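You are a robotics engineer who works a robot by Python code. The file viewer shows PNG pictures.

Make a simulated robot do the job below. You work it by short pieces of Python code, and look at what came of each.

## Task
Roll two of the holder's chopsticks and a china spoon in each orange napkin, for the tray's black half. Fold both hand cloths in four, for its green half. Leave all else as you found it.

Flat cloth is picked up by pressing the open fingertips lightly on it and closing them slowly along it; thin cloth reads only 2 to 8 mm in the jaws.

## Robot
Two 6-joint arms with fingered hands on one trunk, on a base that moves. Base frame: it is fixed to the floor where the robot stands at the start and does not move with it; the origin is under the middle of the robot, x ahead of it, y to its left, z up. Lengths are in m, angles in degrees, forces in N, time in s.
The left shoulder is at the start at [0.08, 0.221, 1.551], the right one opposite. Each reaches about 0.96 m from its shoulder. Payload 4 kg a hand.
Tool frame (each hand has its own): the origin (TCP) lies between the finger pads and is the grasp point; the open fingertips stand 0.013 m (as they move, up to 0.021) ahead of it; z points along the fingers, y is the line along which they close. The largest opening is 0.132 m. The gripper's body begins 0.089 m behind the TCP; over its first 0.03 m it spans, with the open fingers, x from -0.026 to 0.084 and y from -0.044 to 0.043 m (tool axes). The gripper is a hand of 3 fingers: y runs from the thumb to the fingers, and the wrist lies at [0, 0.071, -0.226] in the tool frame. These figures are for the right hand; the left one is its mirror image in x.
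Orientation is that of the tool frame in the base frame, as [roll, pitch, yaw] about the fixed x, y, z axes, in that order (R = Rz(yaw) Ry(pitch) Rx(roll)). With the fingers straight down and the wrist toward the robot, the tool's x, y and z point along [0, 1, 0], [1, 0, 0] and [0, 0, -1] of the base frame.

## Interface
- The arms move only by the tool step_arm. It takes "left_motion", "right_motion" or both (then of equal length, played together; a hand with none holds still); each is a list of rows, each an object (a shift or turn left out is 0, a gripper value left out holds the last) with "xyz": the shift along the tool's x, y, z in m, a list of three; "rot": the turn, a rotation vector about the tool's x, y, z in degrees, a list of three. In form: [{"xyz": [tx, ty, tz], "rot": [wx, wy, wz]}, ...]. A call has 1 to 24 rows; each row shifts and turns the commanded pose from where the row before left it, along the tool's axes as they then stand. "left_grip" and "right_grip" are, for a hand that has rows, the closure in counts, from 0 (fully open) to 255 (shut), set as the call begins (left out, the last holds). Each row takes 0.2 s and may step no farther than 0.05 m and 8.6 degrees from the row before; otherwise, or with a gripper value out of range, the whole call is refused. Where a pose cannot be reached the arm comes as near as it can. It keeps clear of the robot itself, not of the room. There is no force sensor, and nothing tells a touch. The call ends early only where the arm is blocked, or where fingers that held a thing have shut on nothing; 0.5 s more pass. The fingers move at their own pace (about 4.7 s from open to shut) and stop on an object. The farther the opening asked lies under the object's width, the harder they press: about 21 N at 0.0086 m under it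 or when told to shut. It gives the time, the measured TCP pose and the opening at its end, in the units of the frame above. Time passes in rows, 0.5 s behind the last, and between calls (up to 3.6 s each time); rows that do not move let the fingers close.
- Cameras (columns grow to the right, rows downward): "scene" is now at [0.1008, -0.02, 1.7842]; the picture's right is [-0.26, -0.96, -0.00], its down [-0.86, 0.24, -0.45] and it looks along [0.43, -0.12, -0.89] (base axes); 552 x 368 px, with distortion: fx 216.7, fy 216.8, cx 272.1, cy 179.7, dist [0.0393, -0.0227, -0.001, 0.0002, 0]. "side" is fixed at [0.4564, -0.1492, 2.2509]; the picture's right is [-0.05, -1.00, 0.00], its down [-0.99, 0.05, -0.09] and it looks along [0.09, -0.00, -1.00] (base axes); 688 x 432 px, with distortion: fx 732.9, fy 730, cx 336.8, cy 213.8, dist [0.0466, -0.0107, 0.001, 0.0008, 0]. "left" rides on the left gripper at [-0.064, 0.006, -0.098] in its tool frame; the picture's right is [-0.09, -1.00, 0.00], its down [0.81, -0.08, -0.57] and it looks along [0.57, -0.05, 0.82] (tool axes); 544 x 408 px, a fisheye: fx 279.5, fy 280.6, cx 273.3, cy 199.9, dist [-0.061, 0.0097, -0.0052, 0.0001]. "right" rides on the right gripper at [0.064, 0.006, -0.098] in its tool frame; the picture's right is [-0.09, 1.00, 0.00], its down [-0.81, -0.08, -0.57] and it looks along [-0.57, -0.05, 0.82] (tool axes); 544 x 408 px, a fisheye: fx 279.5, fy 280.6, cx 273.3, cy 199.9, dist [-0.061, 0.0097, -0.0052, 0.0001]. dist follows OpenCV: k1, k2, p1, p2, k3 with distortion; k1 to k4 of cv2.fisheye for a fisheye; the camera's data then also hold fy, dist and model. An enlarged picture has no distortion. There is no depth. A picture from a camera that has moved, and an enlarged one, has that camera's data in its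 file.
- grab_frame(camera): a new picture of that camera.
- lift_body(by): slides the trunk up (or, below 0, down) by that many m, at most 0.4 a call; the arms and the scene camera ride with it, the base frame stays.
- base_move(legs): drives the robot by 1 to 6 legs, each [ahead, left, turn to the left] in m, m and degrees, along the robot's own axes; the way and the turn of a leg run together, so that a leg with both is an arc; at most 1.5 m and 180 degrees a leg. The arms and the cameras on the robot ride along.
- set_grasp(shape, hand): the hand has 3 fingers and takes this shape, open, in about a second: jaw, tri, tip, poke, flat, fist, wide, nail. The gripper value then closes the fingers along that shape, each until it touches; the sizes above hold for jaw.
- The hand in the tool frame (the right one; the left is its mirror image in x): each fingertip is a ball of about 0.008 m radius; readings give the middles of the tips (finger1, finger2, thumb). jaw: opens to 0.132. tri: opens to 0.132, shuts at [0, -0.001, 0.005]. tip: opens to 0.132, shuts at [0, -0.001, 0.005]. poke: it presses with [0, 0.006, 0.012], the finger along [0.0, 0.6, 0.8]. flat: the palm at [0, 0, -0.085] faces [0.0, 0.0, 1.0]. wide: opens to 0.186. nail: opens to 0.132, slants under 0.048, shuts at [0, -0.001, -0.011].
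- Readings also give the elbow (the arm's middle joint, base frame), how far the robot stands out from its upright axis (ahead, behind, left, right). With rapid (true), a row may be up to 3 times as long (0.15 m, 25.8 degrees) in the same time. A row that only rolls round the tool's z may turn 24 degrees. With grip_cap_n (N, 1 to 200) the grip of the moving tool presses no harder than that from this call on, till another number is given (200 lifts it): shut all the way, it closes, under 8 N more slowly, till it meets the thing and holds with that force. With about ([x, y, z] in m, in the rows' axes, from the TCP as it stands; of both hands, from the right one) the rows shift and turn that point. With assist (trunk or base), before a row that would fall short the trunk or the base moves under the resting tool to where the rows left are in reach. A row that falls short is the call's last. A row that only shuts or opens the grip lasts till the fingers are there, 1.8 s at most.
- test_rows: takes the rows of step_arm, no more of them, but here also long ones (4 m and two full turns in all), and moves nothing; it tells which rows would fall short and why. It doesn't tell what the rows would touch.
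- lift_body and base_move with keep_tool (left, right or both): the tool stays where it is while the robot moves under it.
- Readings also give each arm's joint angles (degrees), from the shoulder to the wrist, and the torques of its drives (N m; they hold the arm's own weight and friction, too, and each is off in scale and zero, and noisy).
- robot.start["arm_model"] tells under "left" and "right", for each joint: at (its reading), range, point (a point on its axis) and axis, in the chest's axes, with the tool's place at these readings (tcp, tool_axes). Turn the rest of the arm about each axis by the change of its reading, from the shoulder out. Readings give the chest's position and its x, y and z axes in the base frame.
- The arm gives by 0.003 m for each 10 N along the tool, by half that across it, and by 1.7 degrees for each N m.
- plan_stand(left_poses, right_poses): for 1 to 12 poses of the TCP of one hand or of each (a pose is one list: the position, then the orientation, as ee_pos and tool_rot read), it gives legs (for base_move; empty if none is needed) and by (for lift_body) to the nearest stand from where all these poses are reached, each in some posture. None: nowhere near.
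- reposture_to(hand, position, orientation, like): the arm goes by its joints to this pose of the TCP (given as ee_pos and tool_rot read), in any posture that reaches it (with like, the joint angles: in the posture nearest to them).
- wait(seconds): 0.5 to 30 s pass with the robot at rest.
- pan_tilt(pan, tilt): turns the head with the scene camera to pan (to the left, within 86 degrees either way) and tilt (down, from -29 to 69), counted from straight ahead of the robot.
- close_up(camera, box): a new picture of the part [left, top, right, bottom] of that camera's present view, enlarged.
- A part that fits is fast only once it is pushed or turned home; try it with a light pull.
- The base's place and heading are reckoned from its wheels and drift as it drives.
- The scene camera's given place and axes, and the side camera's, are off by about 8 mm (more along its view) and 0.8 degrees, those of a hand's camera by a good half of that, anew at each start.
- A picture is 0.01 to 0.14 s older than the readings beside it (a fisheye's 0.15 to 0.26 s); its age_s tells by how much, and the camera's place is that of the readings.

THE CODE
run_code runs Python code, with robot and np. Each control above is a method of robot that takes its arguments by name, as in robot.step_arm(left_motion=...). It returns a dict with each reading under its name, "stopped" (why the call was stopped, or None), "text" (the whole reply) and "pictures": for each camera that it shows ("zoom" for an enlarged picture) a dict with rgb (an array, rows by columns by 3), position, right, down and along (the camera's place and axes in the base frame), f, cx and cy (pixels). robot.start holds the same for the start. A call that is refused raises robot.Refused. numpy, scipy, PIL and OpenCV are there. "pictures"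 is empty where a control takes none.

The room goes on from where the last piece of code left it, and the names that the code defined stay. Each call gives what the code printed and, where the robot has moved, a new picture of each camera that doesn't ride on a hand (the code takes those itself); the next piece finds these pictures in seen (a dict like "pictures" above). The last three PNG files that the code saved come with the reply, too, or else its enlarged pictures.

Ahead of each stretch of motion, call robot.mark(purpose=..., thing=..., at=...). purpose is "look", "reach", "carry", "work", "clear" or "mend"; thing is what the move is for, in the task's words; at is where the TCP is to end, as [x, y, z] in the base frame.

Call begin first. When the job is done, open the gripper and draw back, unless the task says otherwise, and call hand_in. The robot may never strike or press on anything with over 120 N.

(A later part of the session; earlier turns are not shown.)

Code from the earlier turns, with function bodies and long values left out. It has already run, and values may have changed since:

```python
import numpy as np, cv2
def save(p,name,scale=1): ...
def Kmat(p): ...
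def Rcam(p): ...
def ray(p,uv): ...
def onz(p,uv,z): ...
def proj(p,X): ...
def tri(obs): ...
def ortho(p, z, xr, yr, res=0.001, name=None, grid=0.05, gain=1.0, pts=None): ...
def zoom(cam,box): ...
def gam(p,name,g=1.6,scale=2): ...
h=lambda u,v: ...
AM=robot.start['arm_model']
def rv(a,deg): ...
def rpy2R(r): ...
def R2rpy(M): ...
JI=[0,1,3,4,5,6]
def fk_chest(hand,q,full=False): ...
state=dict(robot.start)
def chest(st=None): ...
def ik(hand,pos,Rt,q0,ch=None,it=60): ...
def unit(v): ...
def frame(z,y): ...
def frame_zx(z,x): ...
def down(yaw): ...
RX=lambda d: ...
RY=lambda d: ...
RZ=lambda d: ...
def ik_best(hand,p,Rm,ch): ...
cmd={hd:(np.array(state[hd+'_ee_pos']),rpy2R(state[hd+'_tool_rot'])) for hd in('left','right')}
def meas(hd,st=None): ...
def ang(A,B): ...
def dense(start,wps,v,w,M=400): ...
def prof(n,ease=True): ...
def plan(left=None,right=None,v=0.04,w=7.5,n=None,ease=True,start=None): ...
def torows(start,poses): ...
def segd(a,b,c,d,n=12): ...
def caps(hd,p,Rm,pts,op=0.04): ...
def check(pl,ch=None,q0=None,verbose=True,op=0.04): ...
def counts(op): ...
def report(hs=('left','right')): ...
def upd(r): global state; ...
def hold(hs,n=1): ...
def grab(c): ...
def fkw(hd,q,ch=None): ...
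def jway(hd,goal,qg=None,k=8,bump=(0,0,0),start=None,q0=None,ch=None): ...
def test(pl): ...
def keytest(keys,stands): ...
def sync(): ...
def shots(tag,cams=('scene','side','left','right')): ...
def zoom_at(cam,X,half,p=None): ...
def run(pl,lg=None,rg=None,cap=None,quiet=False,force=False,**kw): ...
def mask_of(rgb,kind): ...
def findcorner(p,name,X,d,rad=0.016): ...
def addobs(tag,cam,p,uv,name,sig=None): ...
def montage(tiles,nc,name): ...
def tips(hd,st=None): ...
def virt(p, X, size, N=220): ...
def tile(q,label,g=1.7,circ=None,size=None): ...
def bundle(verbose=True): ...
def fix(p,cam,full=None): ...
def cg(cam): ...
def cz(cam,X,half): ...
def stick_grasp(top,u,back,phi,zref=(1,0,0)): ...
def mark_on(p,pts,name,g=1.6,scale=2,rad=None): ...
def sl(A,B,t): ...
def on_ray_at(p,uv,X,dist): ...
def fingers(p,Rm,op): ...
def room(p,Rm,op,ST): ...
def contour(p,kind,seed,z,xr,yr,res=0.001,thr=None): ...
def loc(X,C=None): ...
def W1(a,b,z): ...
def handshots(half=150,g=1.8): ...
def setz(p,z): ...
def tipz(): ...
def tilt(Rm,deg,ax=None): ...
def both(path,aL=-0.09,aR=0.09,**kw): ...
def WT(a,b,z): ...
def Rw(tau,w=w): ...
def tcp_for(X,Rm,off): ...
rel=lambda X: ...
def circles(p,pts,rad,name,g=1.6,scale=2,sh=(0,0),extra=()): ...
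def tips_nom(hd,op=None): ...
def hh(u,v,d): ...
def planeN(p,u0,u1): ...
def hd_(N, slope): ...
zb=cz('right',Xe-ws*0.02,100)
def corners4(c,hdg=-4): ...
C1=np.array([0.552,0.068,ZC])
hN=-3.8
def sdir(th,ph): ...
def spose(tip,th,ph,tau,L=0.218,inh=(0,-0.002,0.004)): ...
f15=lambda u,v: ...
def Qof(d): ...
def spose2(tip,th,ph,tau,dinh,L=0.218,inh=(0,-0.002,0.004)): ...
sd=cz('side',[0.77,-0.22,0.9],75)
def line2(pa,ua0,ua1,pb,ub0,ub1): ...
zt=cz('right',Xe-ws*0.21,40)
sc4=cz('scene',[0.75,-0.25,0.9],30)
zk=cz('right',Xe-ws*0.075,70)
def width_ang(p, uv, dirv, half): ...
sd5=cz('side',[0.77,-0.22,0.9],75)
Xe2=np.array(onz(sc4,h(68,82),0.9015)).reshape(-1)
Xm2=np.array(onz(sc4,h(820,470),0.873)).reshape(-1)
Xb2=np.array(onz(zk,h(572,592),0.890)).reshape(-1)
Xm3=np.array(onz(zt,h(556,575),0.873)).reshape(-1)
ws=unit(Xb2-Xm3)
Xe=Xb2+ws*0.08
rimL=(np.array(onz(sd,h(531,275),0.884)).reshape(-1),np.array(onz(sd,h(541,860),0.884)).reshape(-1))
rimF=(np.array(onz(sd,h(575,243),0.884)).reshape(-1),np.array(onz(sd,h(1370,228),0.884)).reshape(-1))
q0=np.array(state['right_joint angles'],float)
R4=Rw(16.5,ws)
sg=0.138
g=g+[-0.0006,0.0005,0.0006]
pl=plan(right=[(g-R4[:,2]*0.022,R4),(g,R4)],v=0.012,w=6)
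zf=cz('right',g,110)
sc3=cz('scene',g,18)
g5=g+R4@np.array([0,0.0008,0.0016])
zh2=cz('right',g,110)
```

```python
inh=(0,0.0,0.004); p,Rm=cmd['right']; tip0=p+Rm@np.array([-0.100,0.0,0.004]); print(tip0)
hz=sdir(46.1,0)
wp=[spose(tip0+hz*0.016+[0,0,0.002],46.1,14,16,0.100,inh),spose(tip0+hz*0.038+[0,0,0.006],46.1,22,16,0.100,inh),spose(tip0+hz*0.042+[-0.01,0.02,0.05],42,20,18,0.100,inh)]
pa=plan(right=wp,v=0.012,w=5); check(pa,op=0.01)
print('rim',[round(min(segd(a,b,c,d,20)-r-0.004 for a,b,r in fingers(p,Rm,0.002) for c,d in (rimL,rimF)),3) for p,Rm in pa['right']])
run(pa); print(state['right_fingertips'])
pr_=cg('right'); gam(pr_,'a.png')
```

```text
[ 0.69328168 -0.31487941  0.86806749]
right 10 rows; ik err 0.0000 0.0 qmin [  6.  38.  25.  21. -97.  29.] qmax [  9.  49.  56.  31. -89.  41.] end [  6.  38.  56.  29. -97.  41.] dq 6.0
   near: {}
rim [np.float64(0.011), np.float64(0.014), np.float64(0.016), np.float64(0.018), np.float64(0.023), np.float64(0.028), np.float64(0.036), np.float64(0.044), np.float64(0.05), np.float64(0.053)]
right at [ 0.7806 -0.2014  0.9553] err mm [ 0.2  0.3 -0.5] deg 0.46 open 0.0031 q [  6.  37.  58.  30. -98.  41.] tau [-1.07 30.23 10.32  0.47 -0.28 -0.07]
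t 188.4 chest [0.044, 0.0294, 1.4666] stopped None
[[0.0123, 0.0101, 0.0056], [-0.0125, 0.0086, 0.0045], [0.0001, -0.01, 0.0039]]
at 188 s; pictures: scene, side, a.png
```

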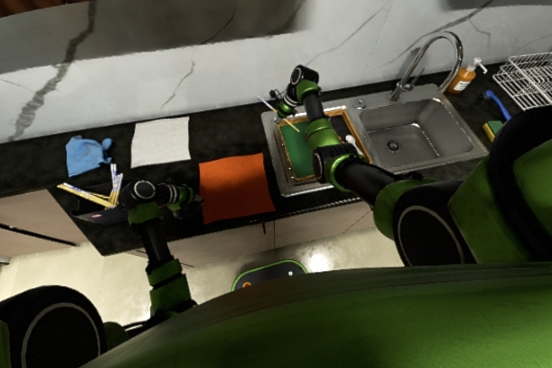

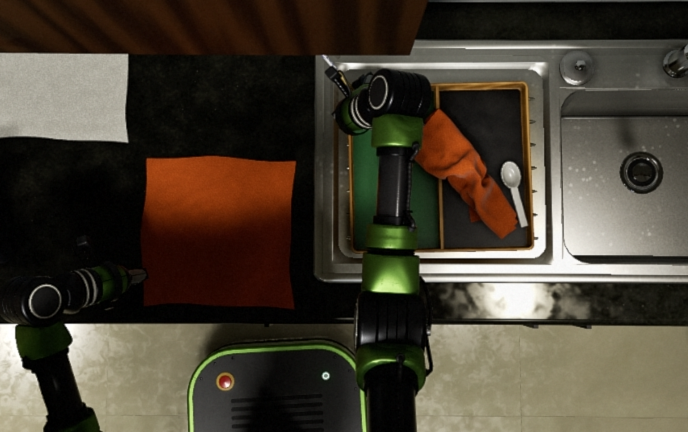

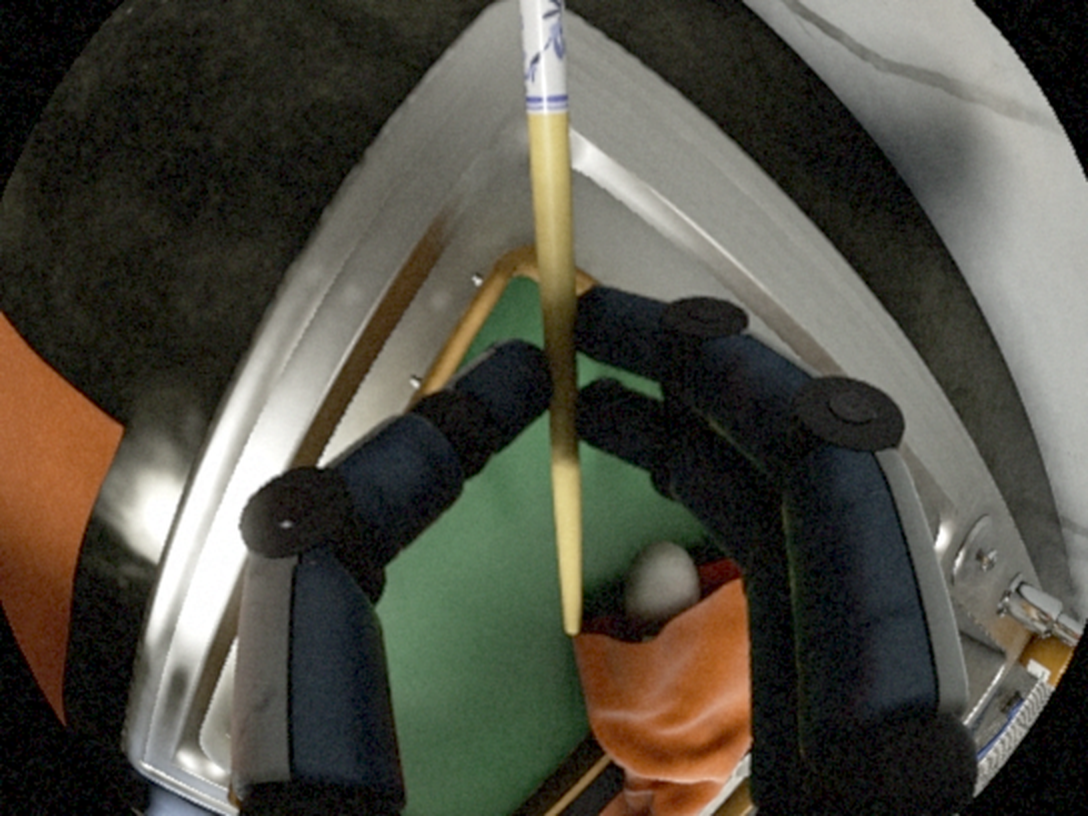

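```python
p,Rm=meas('right'); X0=p+Rm@np.array([0,0,0.004])
Xt=on_ray_at(pr_,h(571,633),X0,0.100)[0]; print('tip in hand',Rm.T@(Xt-p))
d_=ray(pr_,h(548,113))[0]; o_=pr_['position']; 
ts=np.linspace(0.08,0.13,200); P_=o_+ts[:,None]*d_; u_=unit(X0-Xt); dist=np.linalg.norm(np.cross(P_-X0,u_),axis=1); print('band',Rm.T@(P_[dist.argmin()]-p),dist.min())
dinh=unit(Rm.T@(X0-Xt)); print(dinh)
lay=spose2(W1(-0.119,-0.044,0.0115),hN,0.5,0,dinh,0.100,(0,0,0.004)); print(lay[0],loc(lay[0]))
robot.mark(purpose='carry',thing='chopstick onto the second orange napkin',at=lay[0].tolist())
wp2=[spose2((0.60,-0.15,0.945),20,8,12,dinh,0.1,(0,0,0.004)),(lay[0]+[0.005,-0.012,0.045],lay[1]),(lay[0]+[0,0,0.018],lay[1])]
pl=plan(right=wp2,v=0.036); check(pl,op=0.01); run(pl)
zl_=cz('left',W1(0,-0.044,0.03),120); gam(zl_,'a.png',g=2); sc=cz('scene',W1(0,-0.044,0.03),45)
p,Rm=meas('right'); pts=[p+Rm@(np.array([0,0,0.004])+dinh*t) for t in(-0.1,0.058,0.138)]; mark_on(sc,pts,'b.png'); sd=cz('side',C1,130); mark_on(sd,pts,'c.png',scale=1.5); print(np.array(pts))
```

```text
tip in hand [-0.09985494 -0.00512566  0.00235145]
band [0.05607688 0.00093132 0.00495511] 0.0019448551294161448
[0.99854944 0.0512566  0.01648551]
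[0.53002119 0.02536119 0.87837138] [-0.01910465 -0.04400169]
right 12 rows; ik err 0.0000 0.0 qmin [ -20.    7.   60.   29. -103.   46.] qmax [  5.  36.  97.  37. -84. 112.] end [-20.   7.  93.  37. -84. 111.] dq 10.0
   near: {}
right at [0.5292 0.0255 0.8967] err mm [-0.8  0.1  0.3] deg 0.36 open 0.0031 q [-20.   7.  93.  36. -84. 112.] tau [-1.97 17.52 10.5   0.73 -0.05  0.02]
t 191.3 chest [0.0429, 0.0301, 1.4666] stopped None
[[0.42949198 0.03165774 0.89188278]
 [0.5871847  0.02189381 0.89317596]
 [0.66702912 0.01695005 0.89383073]]
at 191 s; pictures: scene, side, a.png, b.png, c.png
```

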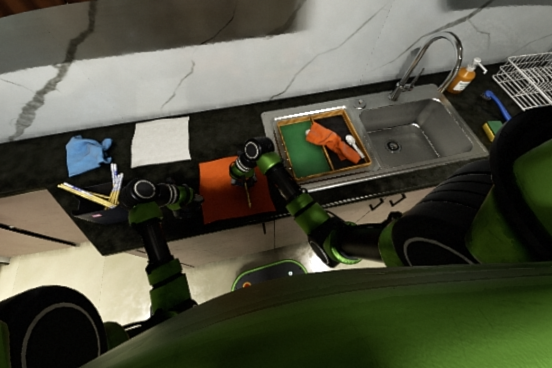

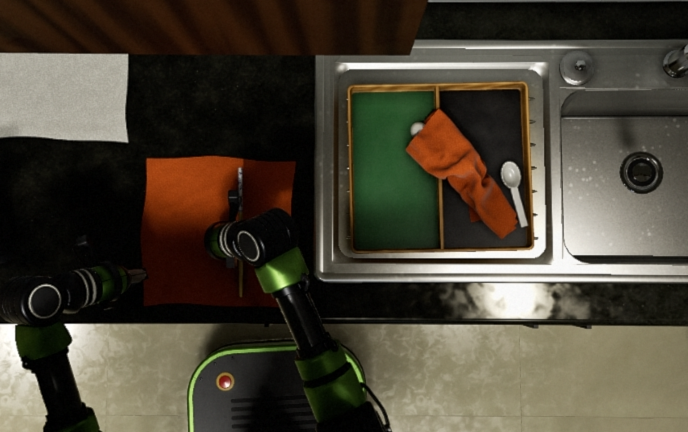

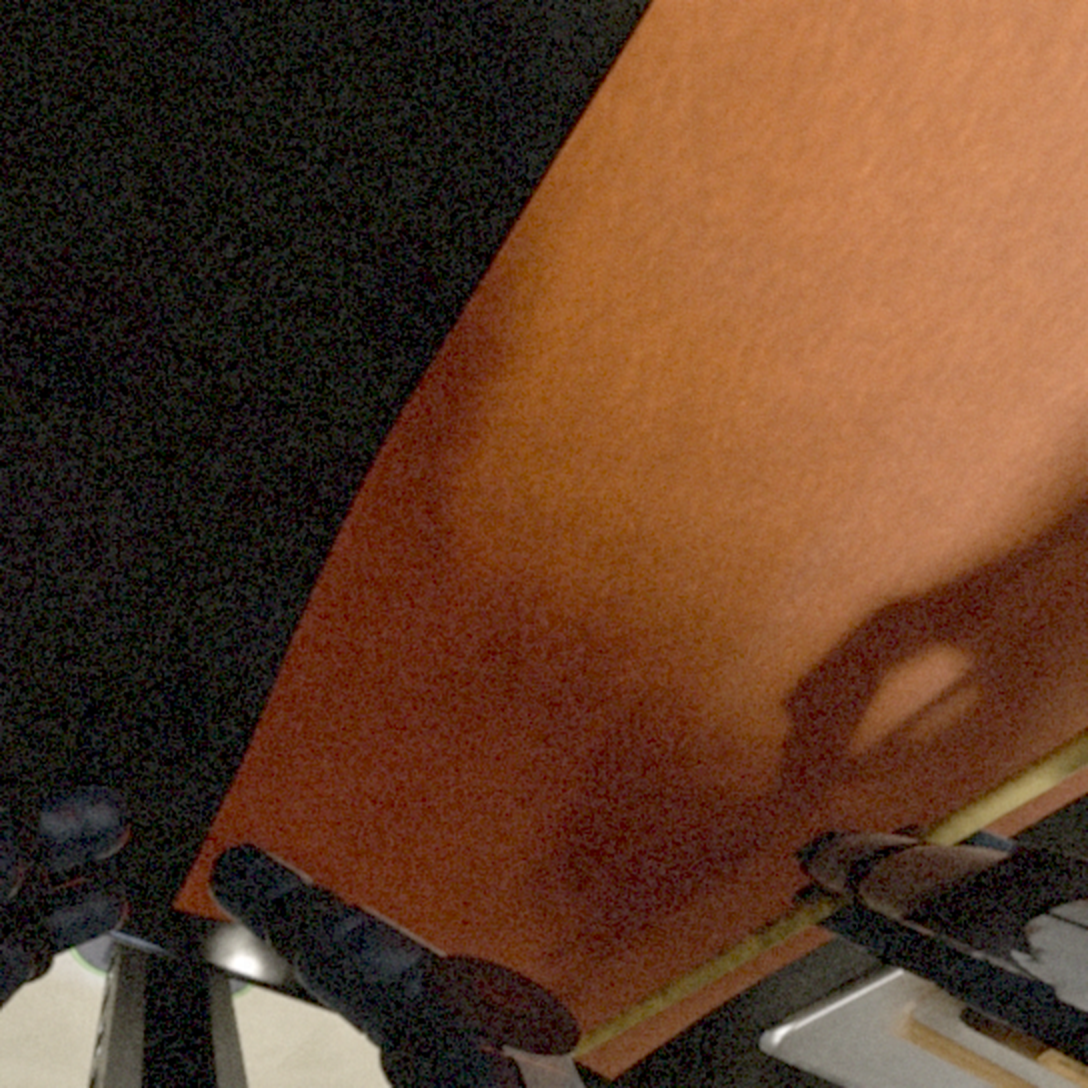

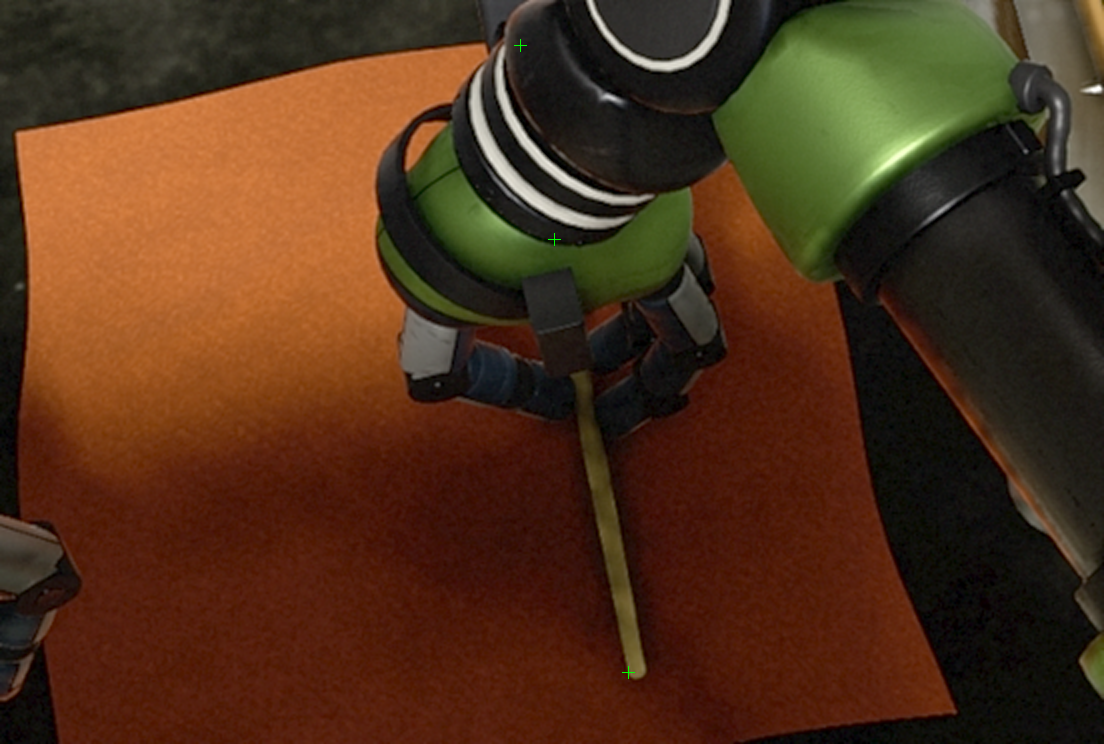

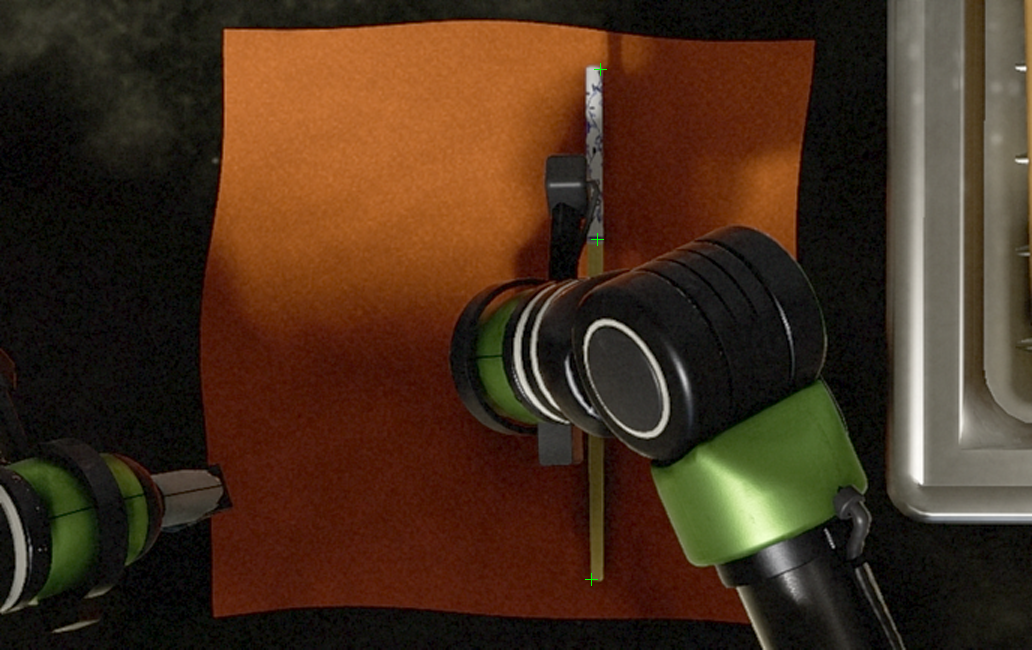

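```python
Rl_=RZ(-1.3)@lay[1]
run(plan(right=[(lay[0]+[0.001,0,-0.001],Rl_)],v=0.009),quiet=True)
run(hold(['right'],1),rg=counts(0.014))
sdw=cz('side',[0.64,-0.39,0.89],100); gam(sdw,'a.png',g=1.5)
scw=cz('scene',[0.66,-0.36,0.89],28); gam(scw,'b.png',g=1.5)
sd=cz('side',C1,130); gam(sd,'c.png',scale=1.2)
```

```text
right at [0.5306 0.0251 0.878 ] err mm [-0.4 -0.3  0.6] deg 0.29 open 0.0133 q [-20.   7.  90.  36. -81. 111.] tau [-1.550e+00  1.728e+01  1.122e+01  5.900e-01 -1.800e-01  1.000e-02]
t 193.7 chest [0.0429, 0.0301, 1.4666] stopped None
at 194 s; pictures: scene, side, a.png, b.png, c.png
```

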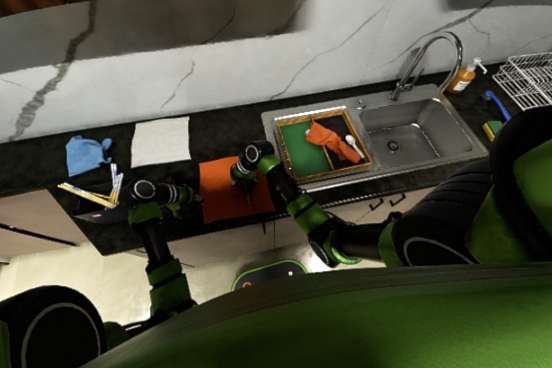

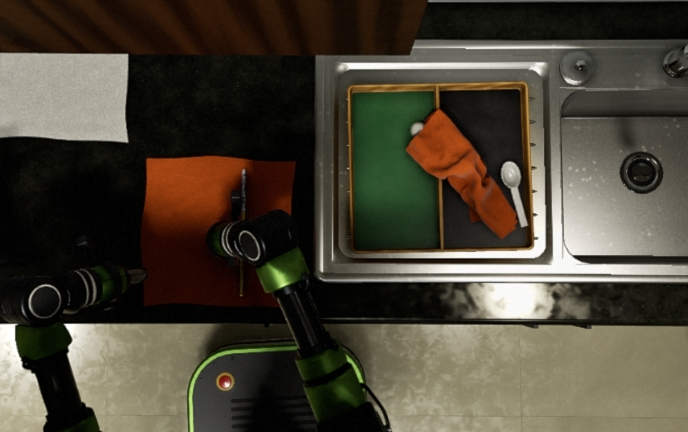

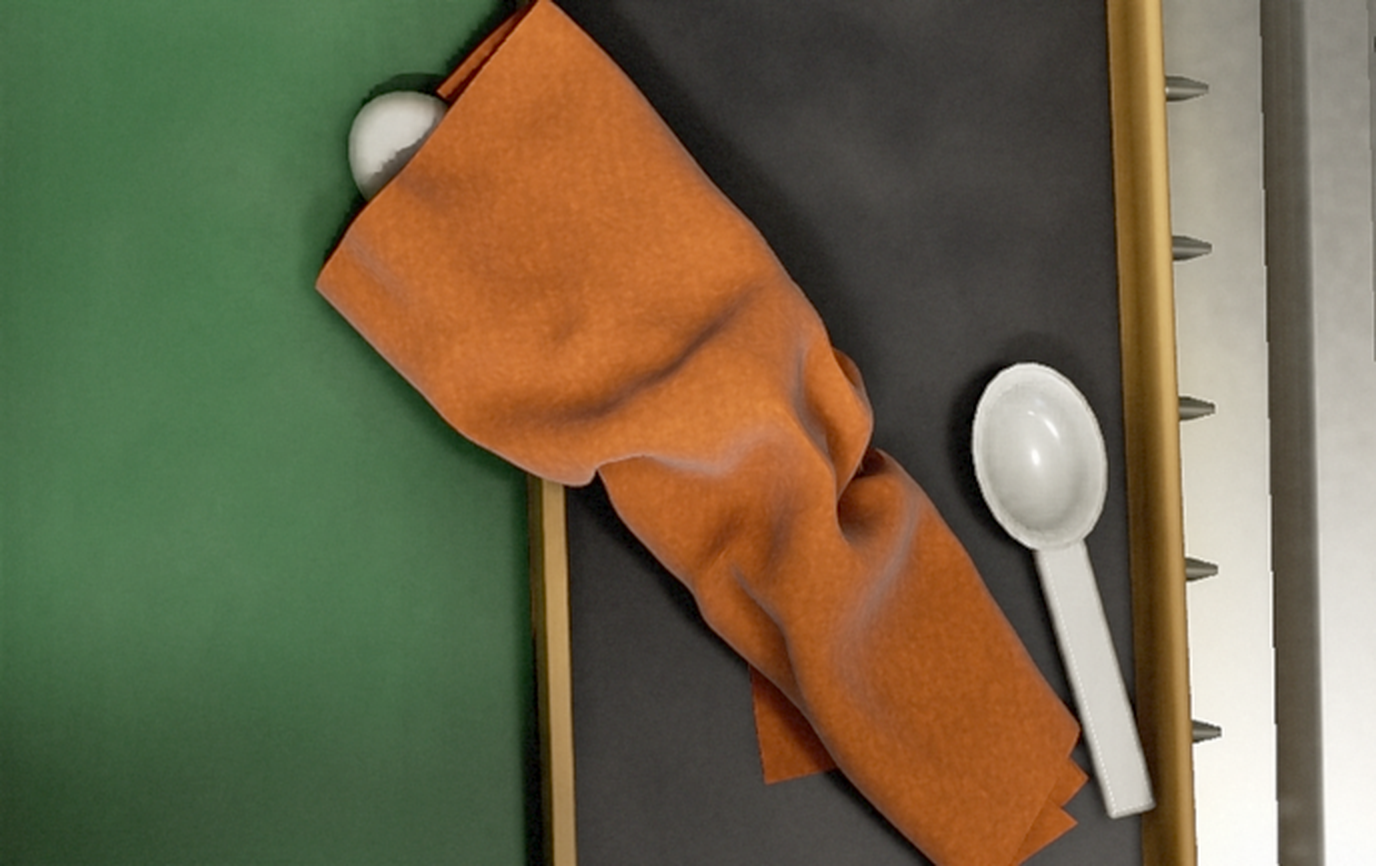

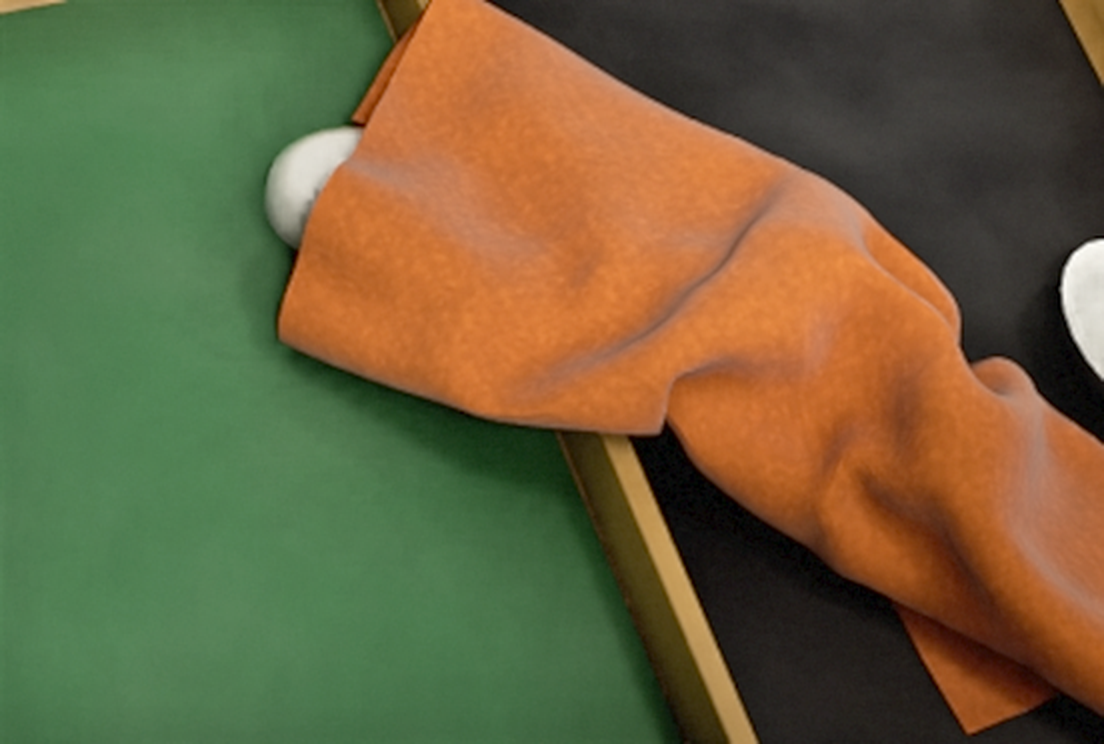

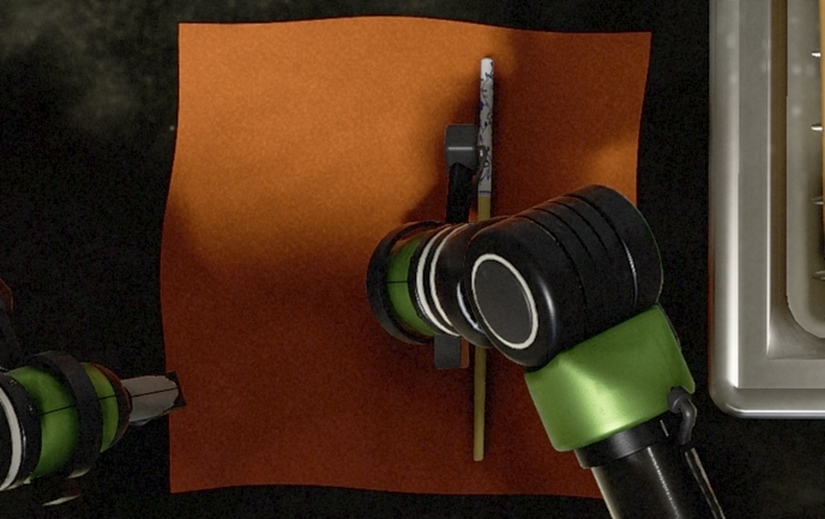

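```python
print(tri([(zb,h(663,716)),(zt,h(810,956))]), zb['position'],zt['position'])
for zz in (0.885,0.889,0.893,0.897):
    print(zz,np.array(onz(zt,h(810,956),zz)).round(4),np.array(onz(zb,h(663,716),zz)).round(4))
a_=np.arccos(ray(zt,h(750,960))[0]@ray(zt,h(872,950))[0]); print('dist by width',0.0072/a_, zt['position']+ray(zt,h(810,956))[0]*0.0072/a_)
for nm,u1,u2 in (('mouth sag',(405,168),(340,168)),('left fold',(317,287),(278,340)),('spoon tip',(365,108),(275,160)),('tail far',(437,93),(351,121)),('tail near',(765,782),(968,735))):
    print(nm,tri([(sdw,h(*u1)),(scw,h(*u2))]))
print('dome from hand',tri([(zb,h(600,433)),(zt,h(880,113))]))
```

```text
(array([ 0.70855262, -0.30617555,  0.90320922]), [0.003, 0.003]) [ 0.75592592 -0.22772327  0.98446902] [ 0.77436532 -0.18445354  1.04714823]
0.885 [ 0.6972 -0.3202  0.885 ] [ 0.7013 -0.3253  0.885 ]
0.889 [ 0.6991 -0.3168  0.889 ] [ 0.7035 -0.3213  0.889 ]
0.893 [ 0.701  -0.3135  0.893 ] [ 0.7057 -0.3174  0.893 ]
0.897 [ 0.7029 -0.3101  0.897 ] [ 0.7079 -0.3135  0.897 ]
dist by width 0.23034491857880873 [ 0.69535754 -0.32332911  0.88122618]
mouth sag (array([ 0.71594164, -0.31645603,  0.89180161]), [0.0003, 0.0003])
left fold (array([ 0.68801303, -0.29355029,  0.86941362]), [0.0004, 0.0004])
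spoon tip (array([ 0.73647152, -0.30941794,  0.87323434]), [0.0004, 0.0004])
tail far (array([ 0.73839655, -0.32870122,  0.87912569]), [0.0004, 0.0004])
tail near (array([ 0.54488571, -0.40868204,  0.8644352 ]), [0.0009, 0.0009])
dome from hand (array([ 0.77491534, -0.18148979,  1.05049028]), [0.0006, 0.0006])
at 194 s; pictures: none, as the robot has not moved
```

```python
for nm,u1,u2 in (('fold far',(545,0),(452,-12)),('fold bump',(832,347),(862,215)),('ridge right',(757,285),(778,192)),('ridge left',(560,415),(545,385)),('hump',(770,430),(815,320))):
    print(nm,tri([(sdw,h(*u1)),(scw,h(*u2))]))
for u in ((630,75),(700,168),(765,240),(820,318)): print(np.array(onz(sdw,h(*u),0.878)).round(4))
print('divider',np.array(onz(sdw,h(555,500),0.885)).round(4),np.array(onz(sdw,h(565,860),0.885)).round(4))
q0=np.array(state['right_joint angles'],float)
for hdg in (-130,-150,-165,-180):
    q,ep,er,pts=ik('right',np.array([0.675,-0.405,0.88]),down(hdg),q0); print(hdg,q[JI].round(),ep,er)
print(AM['right']['range'])
ortho(sdw,0.88,(0.50,0.80),(-0.54,-0.24),res=0.0003,name='a.png',gain=1.4,grid=0.02)
```

```text
fold far (array([ 0.75867365, -0.35833065,  0.89516333]), [0.0013, 0.0013])
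fold bump (array([ 0.66006263, -0.42434341,  0.90447791]), [0.0025, 0.0025])
ridge right (array([ 0.67736143, -0.40913052,  0.89814578]), [0.0004, 0.0004])
ridge left (array([ 0.65081391, -0.35163115,  0.87720281]), [0.0056, 0.0056])
hump (array([ 0.63998036, -0.40716498,  0.89635656]), [0.0032, 0.0032])
[ 0.741  -0.3819  0.878 ]
[ 0.7141 -0.3993  0.878 ]
[ 0.6932 -0.4157  0.878 ]
[ 0.6708 -0.4293  0.878 ]
divider [ 0.6238 -0.3524  0.885 ] [ 0.526  -0.3487  0.885 ]
-130 [ 28.  34.  50.  40. -78.  96.] 1.835338983681529e-07 1.994870510410298e-05
-150 [ 27.  29.  58.  36. -67. 115.] 3.7210683243144382e-06 0.0003213749578616877
-165 [ 25.  26.  63.  29. -60. 131.] 2.246316042524292e-06 0.00016583021132025953
-180 [ 24.  24.  66.  19. -54. 150.] 2.0997115923973013e-06 0.0001188321629750788
[[-107.0, 107.0], [-66.0, 124.0], [0.0, 0.0], [2.0, 147.0], [-164.0, 164.0], [-115.0, 115.0], [-172.0, 172.0]]
at 194 s; pictures: a.png
```

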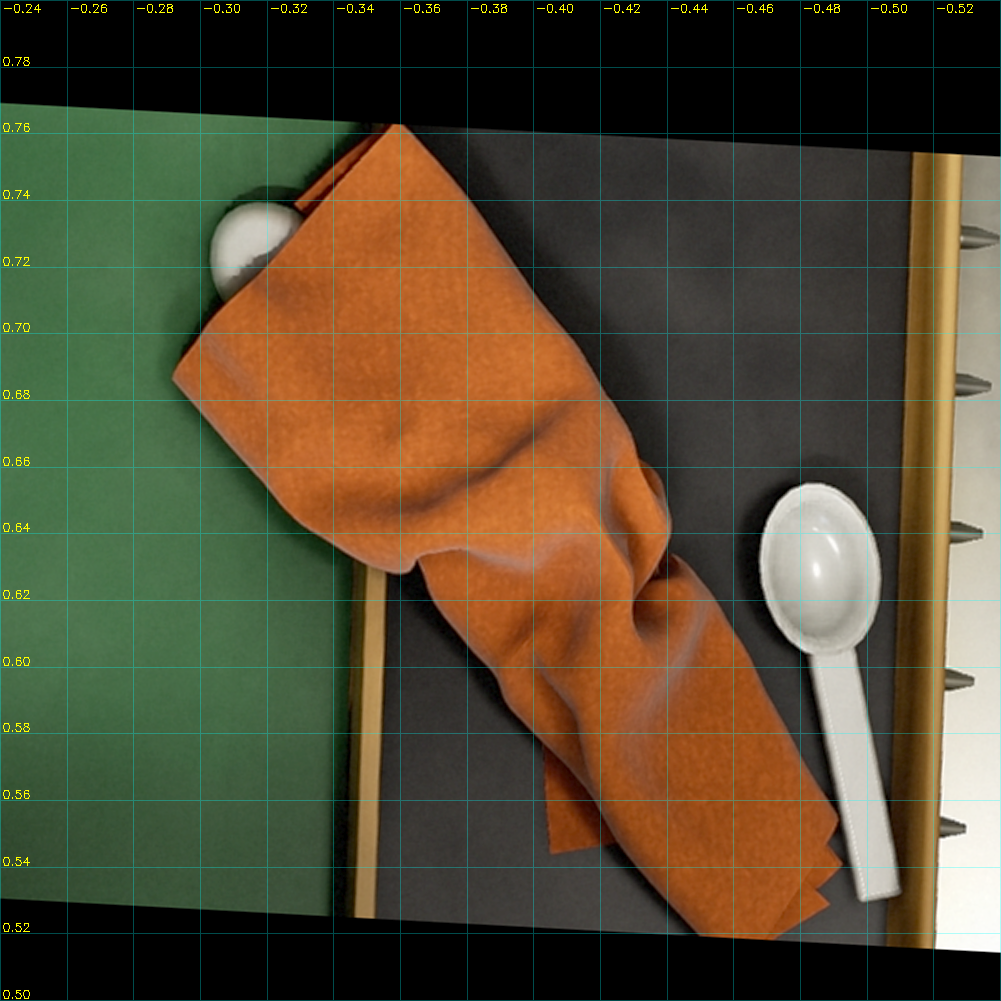

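```python
Rp=down(-160); gp_=np.array([0.686,-0.400,0.880])
robot.mark(purpose='mend',thing='loosened napkin, by its outer fold',at=gp_.tolist())
sync(); p0,R0=cmd['right']
pl=plan(right=[(p0+[0,0,0.03],R0),([0.57,-0.10,0.945],sl(R0,Rp,0.3)),([0.66,-0.32,0.95],sl(R0,Rp,0.85)),(gp_+[0,0,0.05],Rp)],v=0.04); check(pl,op=0.028)
pl1={'right':pl['right'][:2]}; pl2={'right':pl['right'][2:]}
print(np.array([p for p,_ in pl['right'][:4]]))
run(pl,rg=counts(0.024))
z_=cz('right',[0.68,-0.385,0.89],170); T=tips('right')-[0,0,0.035]; mark_on(z_,list(T),'a.png',g=1.7)
sd=cz('side',C1,130); gam(sd,'b.png',scale=1.2)
```

```text
right 15 rows; ik err 0.0000 0.0 qmin [-20.   7.  68.  29. -88. 112.] qmax [ 25.  28. 101.  36. -69. 131.] end [ 25.  28.  68.  29. -69. 131.] dq 6.0
   near: {}
[[ 0.5306      0.0251      0.89515625]
 [ 0.5328487   0.01756366  0.91915505]
 [ 0.54308239 -0.0162185   0.93267661]
 [ 0.55418523 -0.05194481  0.93993954]]
right at [ 0.6857 -0.4007  0.928 ] err mm [-0.3 -0.7 -2. ] deg 0.54 open 0.0229 q [ 25.  27.  70.  30. -69. 131.] tau [-1.96 26.25 11.6   0.37  0.15  0.1 ]
t 197.8 chest [0.0434, 0.0287, 1.4666] stopped None
at 198 s; pictures: scene, side, a.png, b.png
```

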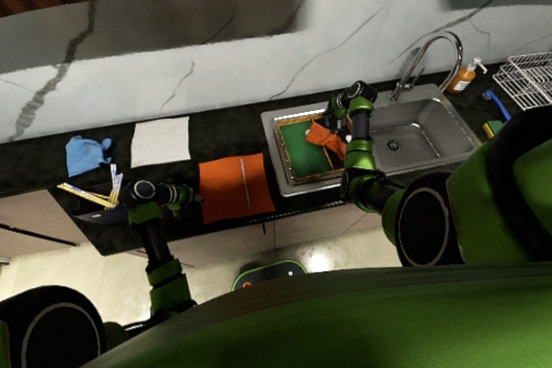

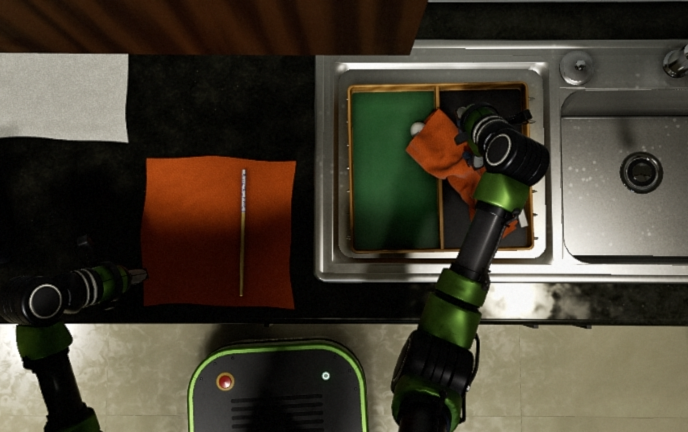

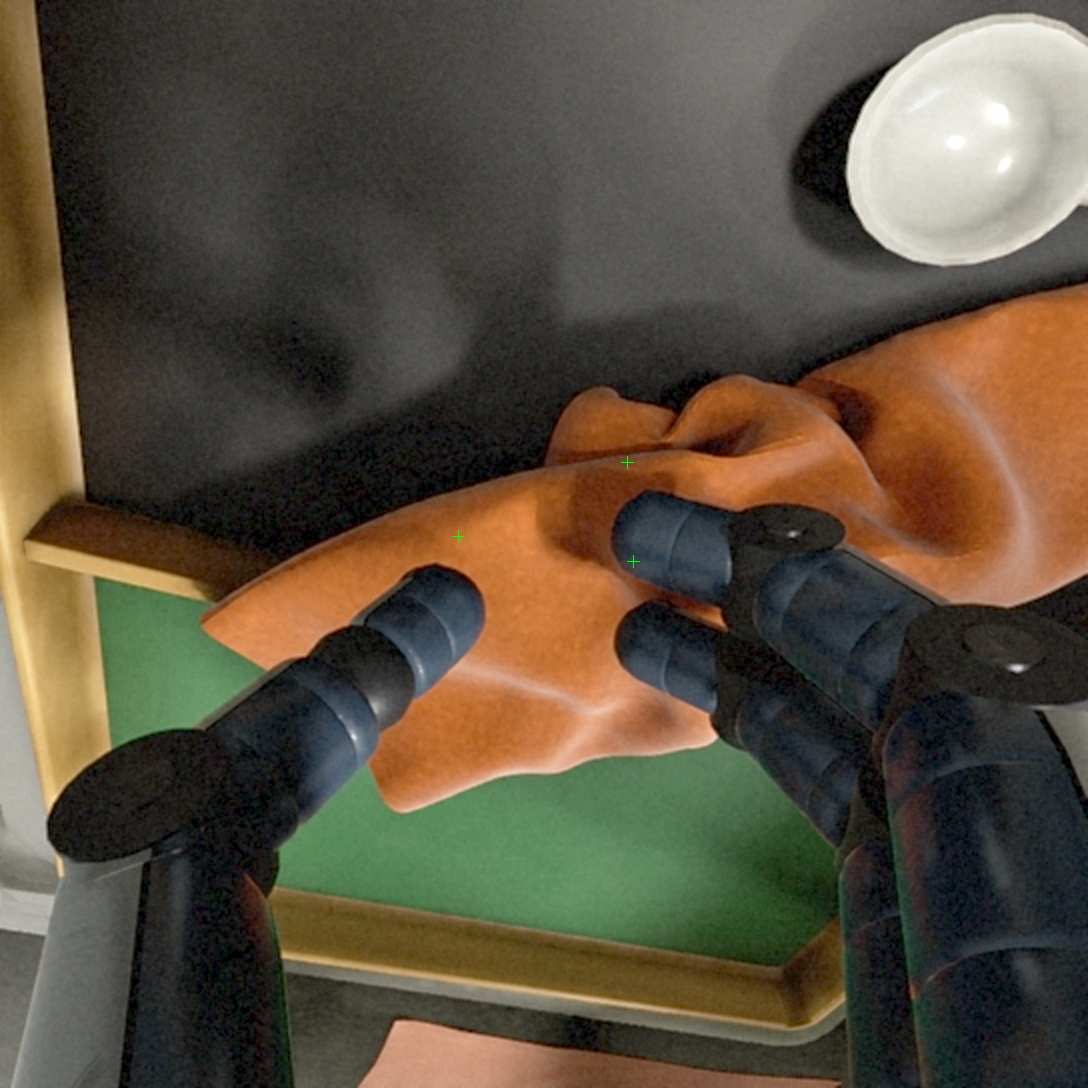

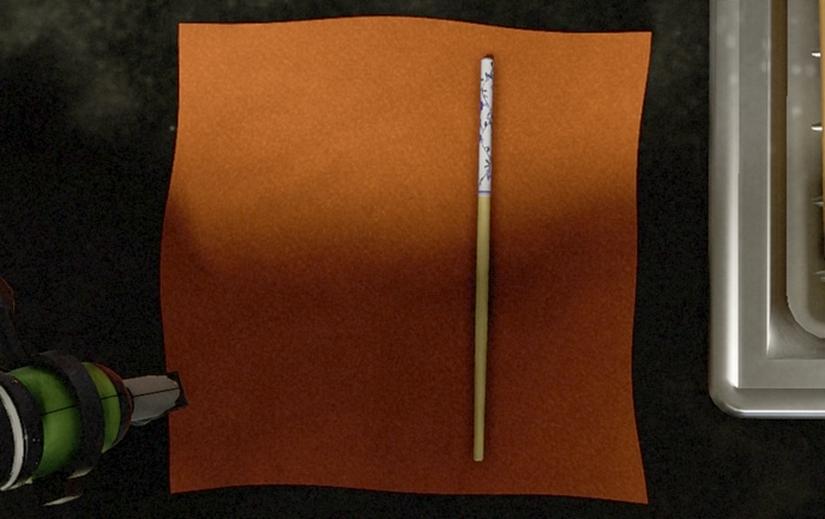

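```python
gq=gp_+[0.003,0.002,0.003]
run(plan(right=[(gq,Rp)],v=0.011))
z_=cz('right',gq,170); gam(z_,'a.png',g=1.7)
```

```text
right at [ 0.6897 -0.3979  0.8814] err mm [ 0.7  0.1 -1.6] deg 0.54 open 0.0229 q [ 25.  28.  60.  32. -62. 127.] tau [-1.750e+00  2.616e+01  9.970e+00  3.100e-01 -1.000e-02  3.000e-02]
t 199.8 chest [0.0433, 0.0289, 1.4667] stopped None
at 200 s; pictures: scene, side, a.png
```

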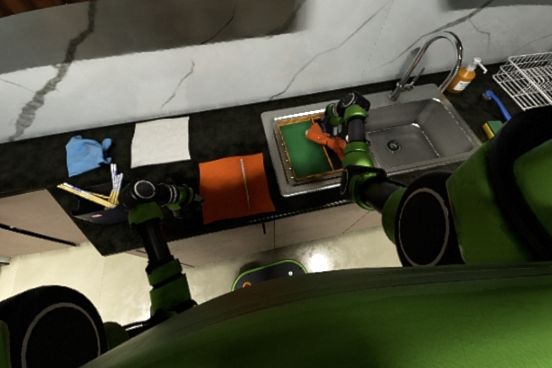

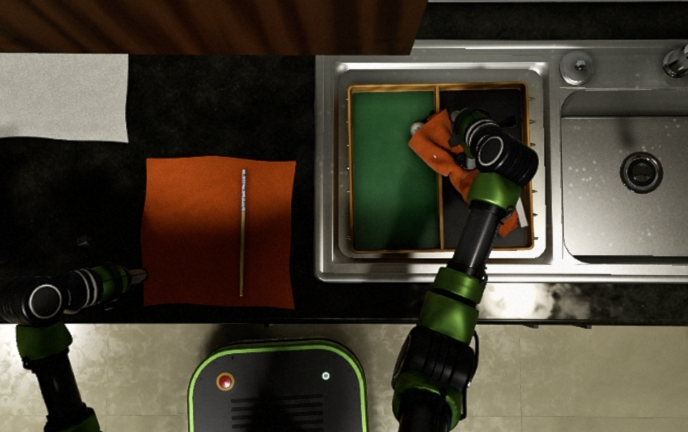

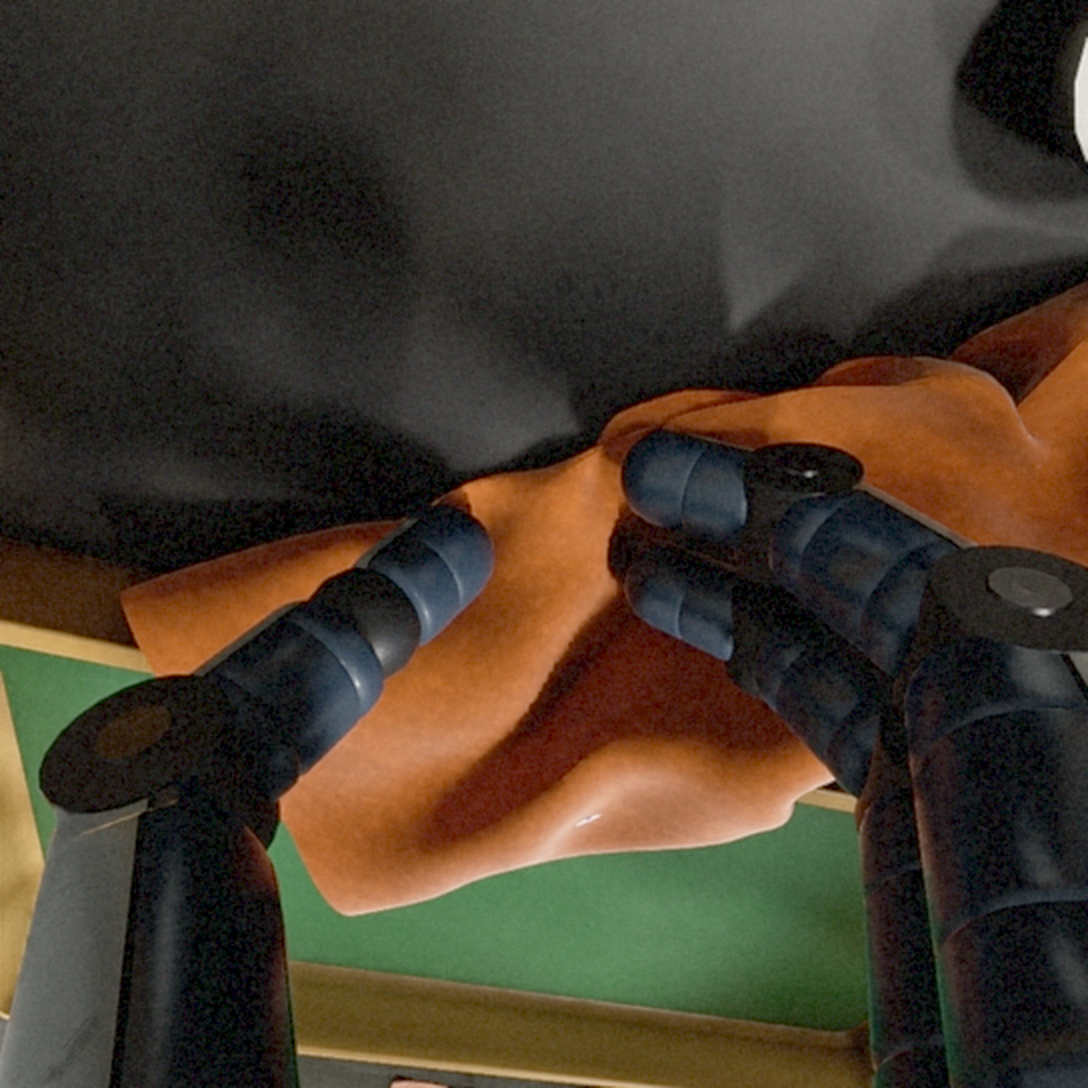

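```python
run(plan(right=[(gq+[0,0,-0.001],Rp)],n=5),rg=255,cap=12)
print(state['right_fingertips'])
run(plan(right=[(gq+[-0.002,0.003,0.03],Rp),(gq+[-0.015,0.015,0.075],Rp)],v=0.012))
print(state['right_fingertips'])
gam(cg('right'),'a.png',g=1.7); s_=cz('scene',[0.66,-0.36,0.90],30); gam(s_,'b.png',g=1.5); sd=cz('side',[0.64,-0.36,0.89],110); gam(sd,'c.png',g=1.5,scale=1.5)
```

```text
right at [ 0.6896 -0.398   0.8814] err mm [ 0.6  0.  -0.6] deg 0.54 open 0.0 q [ 25.  28.  60.  32. -62. 126.] tau [-1.050e+00  2.537e+01  9.700e+00  3.700e-01 -1.100e-01  2.000e-02]
t 202.4 chest [0.043, 0.029, 1.4667] stopped None
[[0.0116, 0.0009, 0.005], [-0.0122, 0.0054, 0.0075], [0.0002, -0.0047, 0.0052]]
right at [ 0.6741 -0.383   0.9556] err mm [ 0.1  0.  -2.4] deg 0.51 open 0.0 q [ 24.  24.  79.  28. -74. 135.] tau [-0.77 24.67 11.56  0.48 -0.05  0.09]
t 204.7 chest [0.0433, 0.0288, 1.4666] stopped None
[[0.0116, 0.0009, 0.005], [-0.0122, 0.0054, 0.0075], [0.0002, -0.0047, 0.0052]]
at 205 s; pictures: scene, side, a.png, b.png, c.png
```

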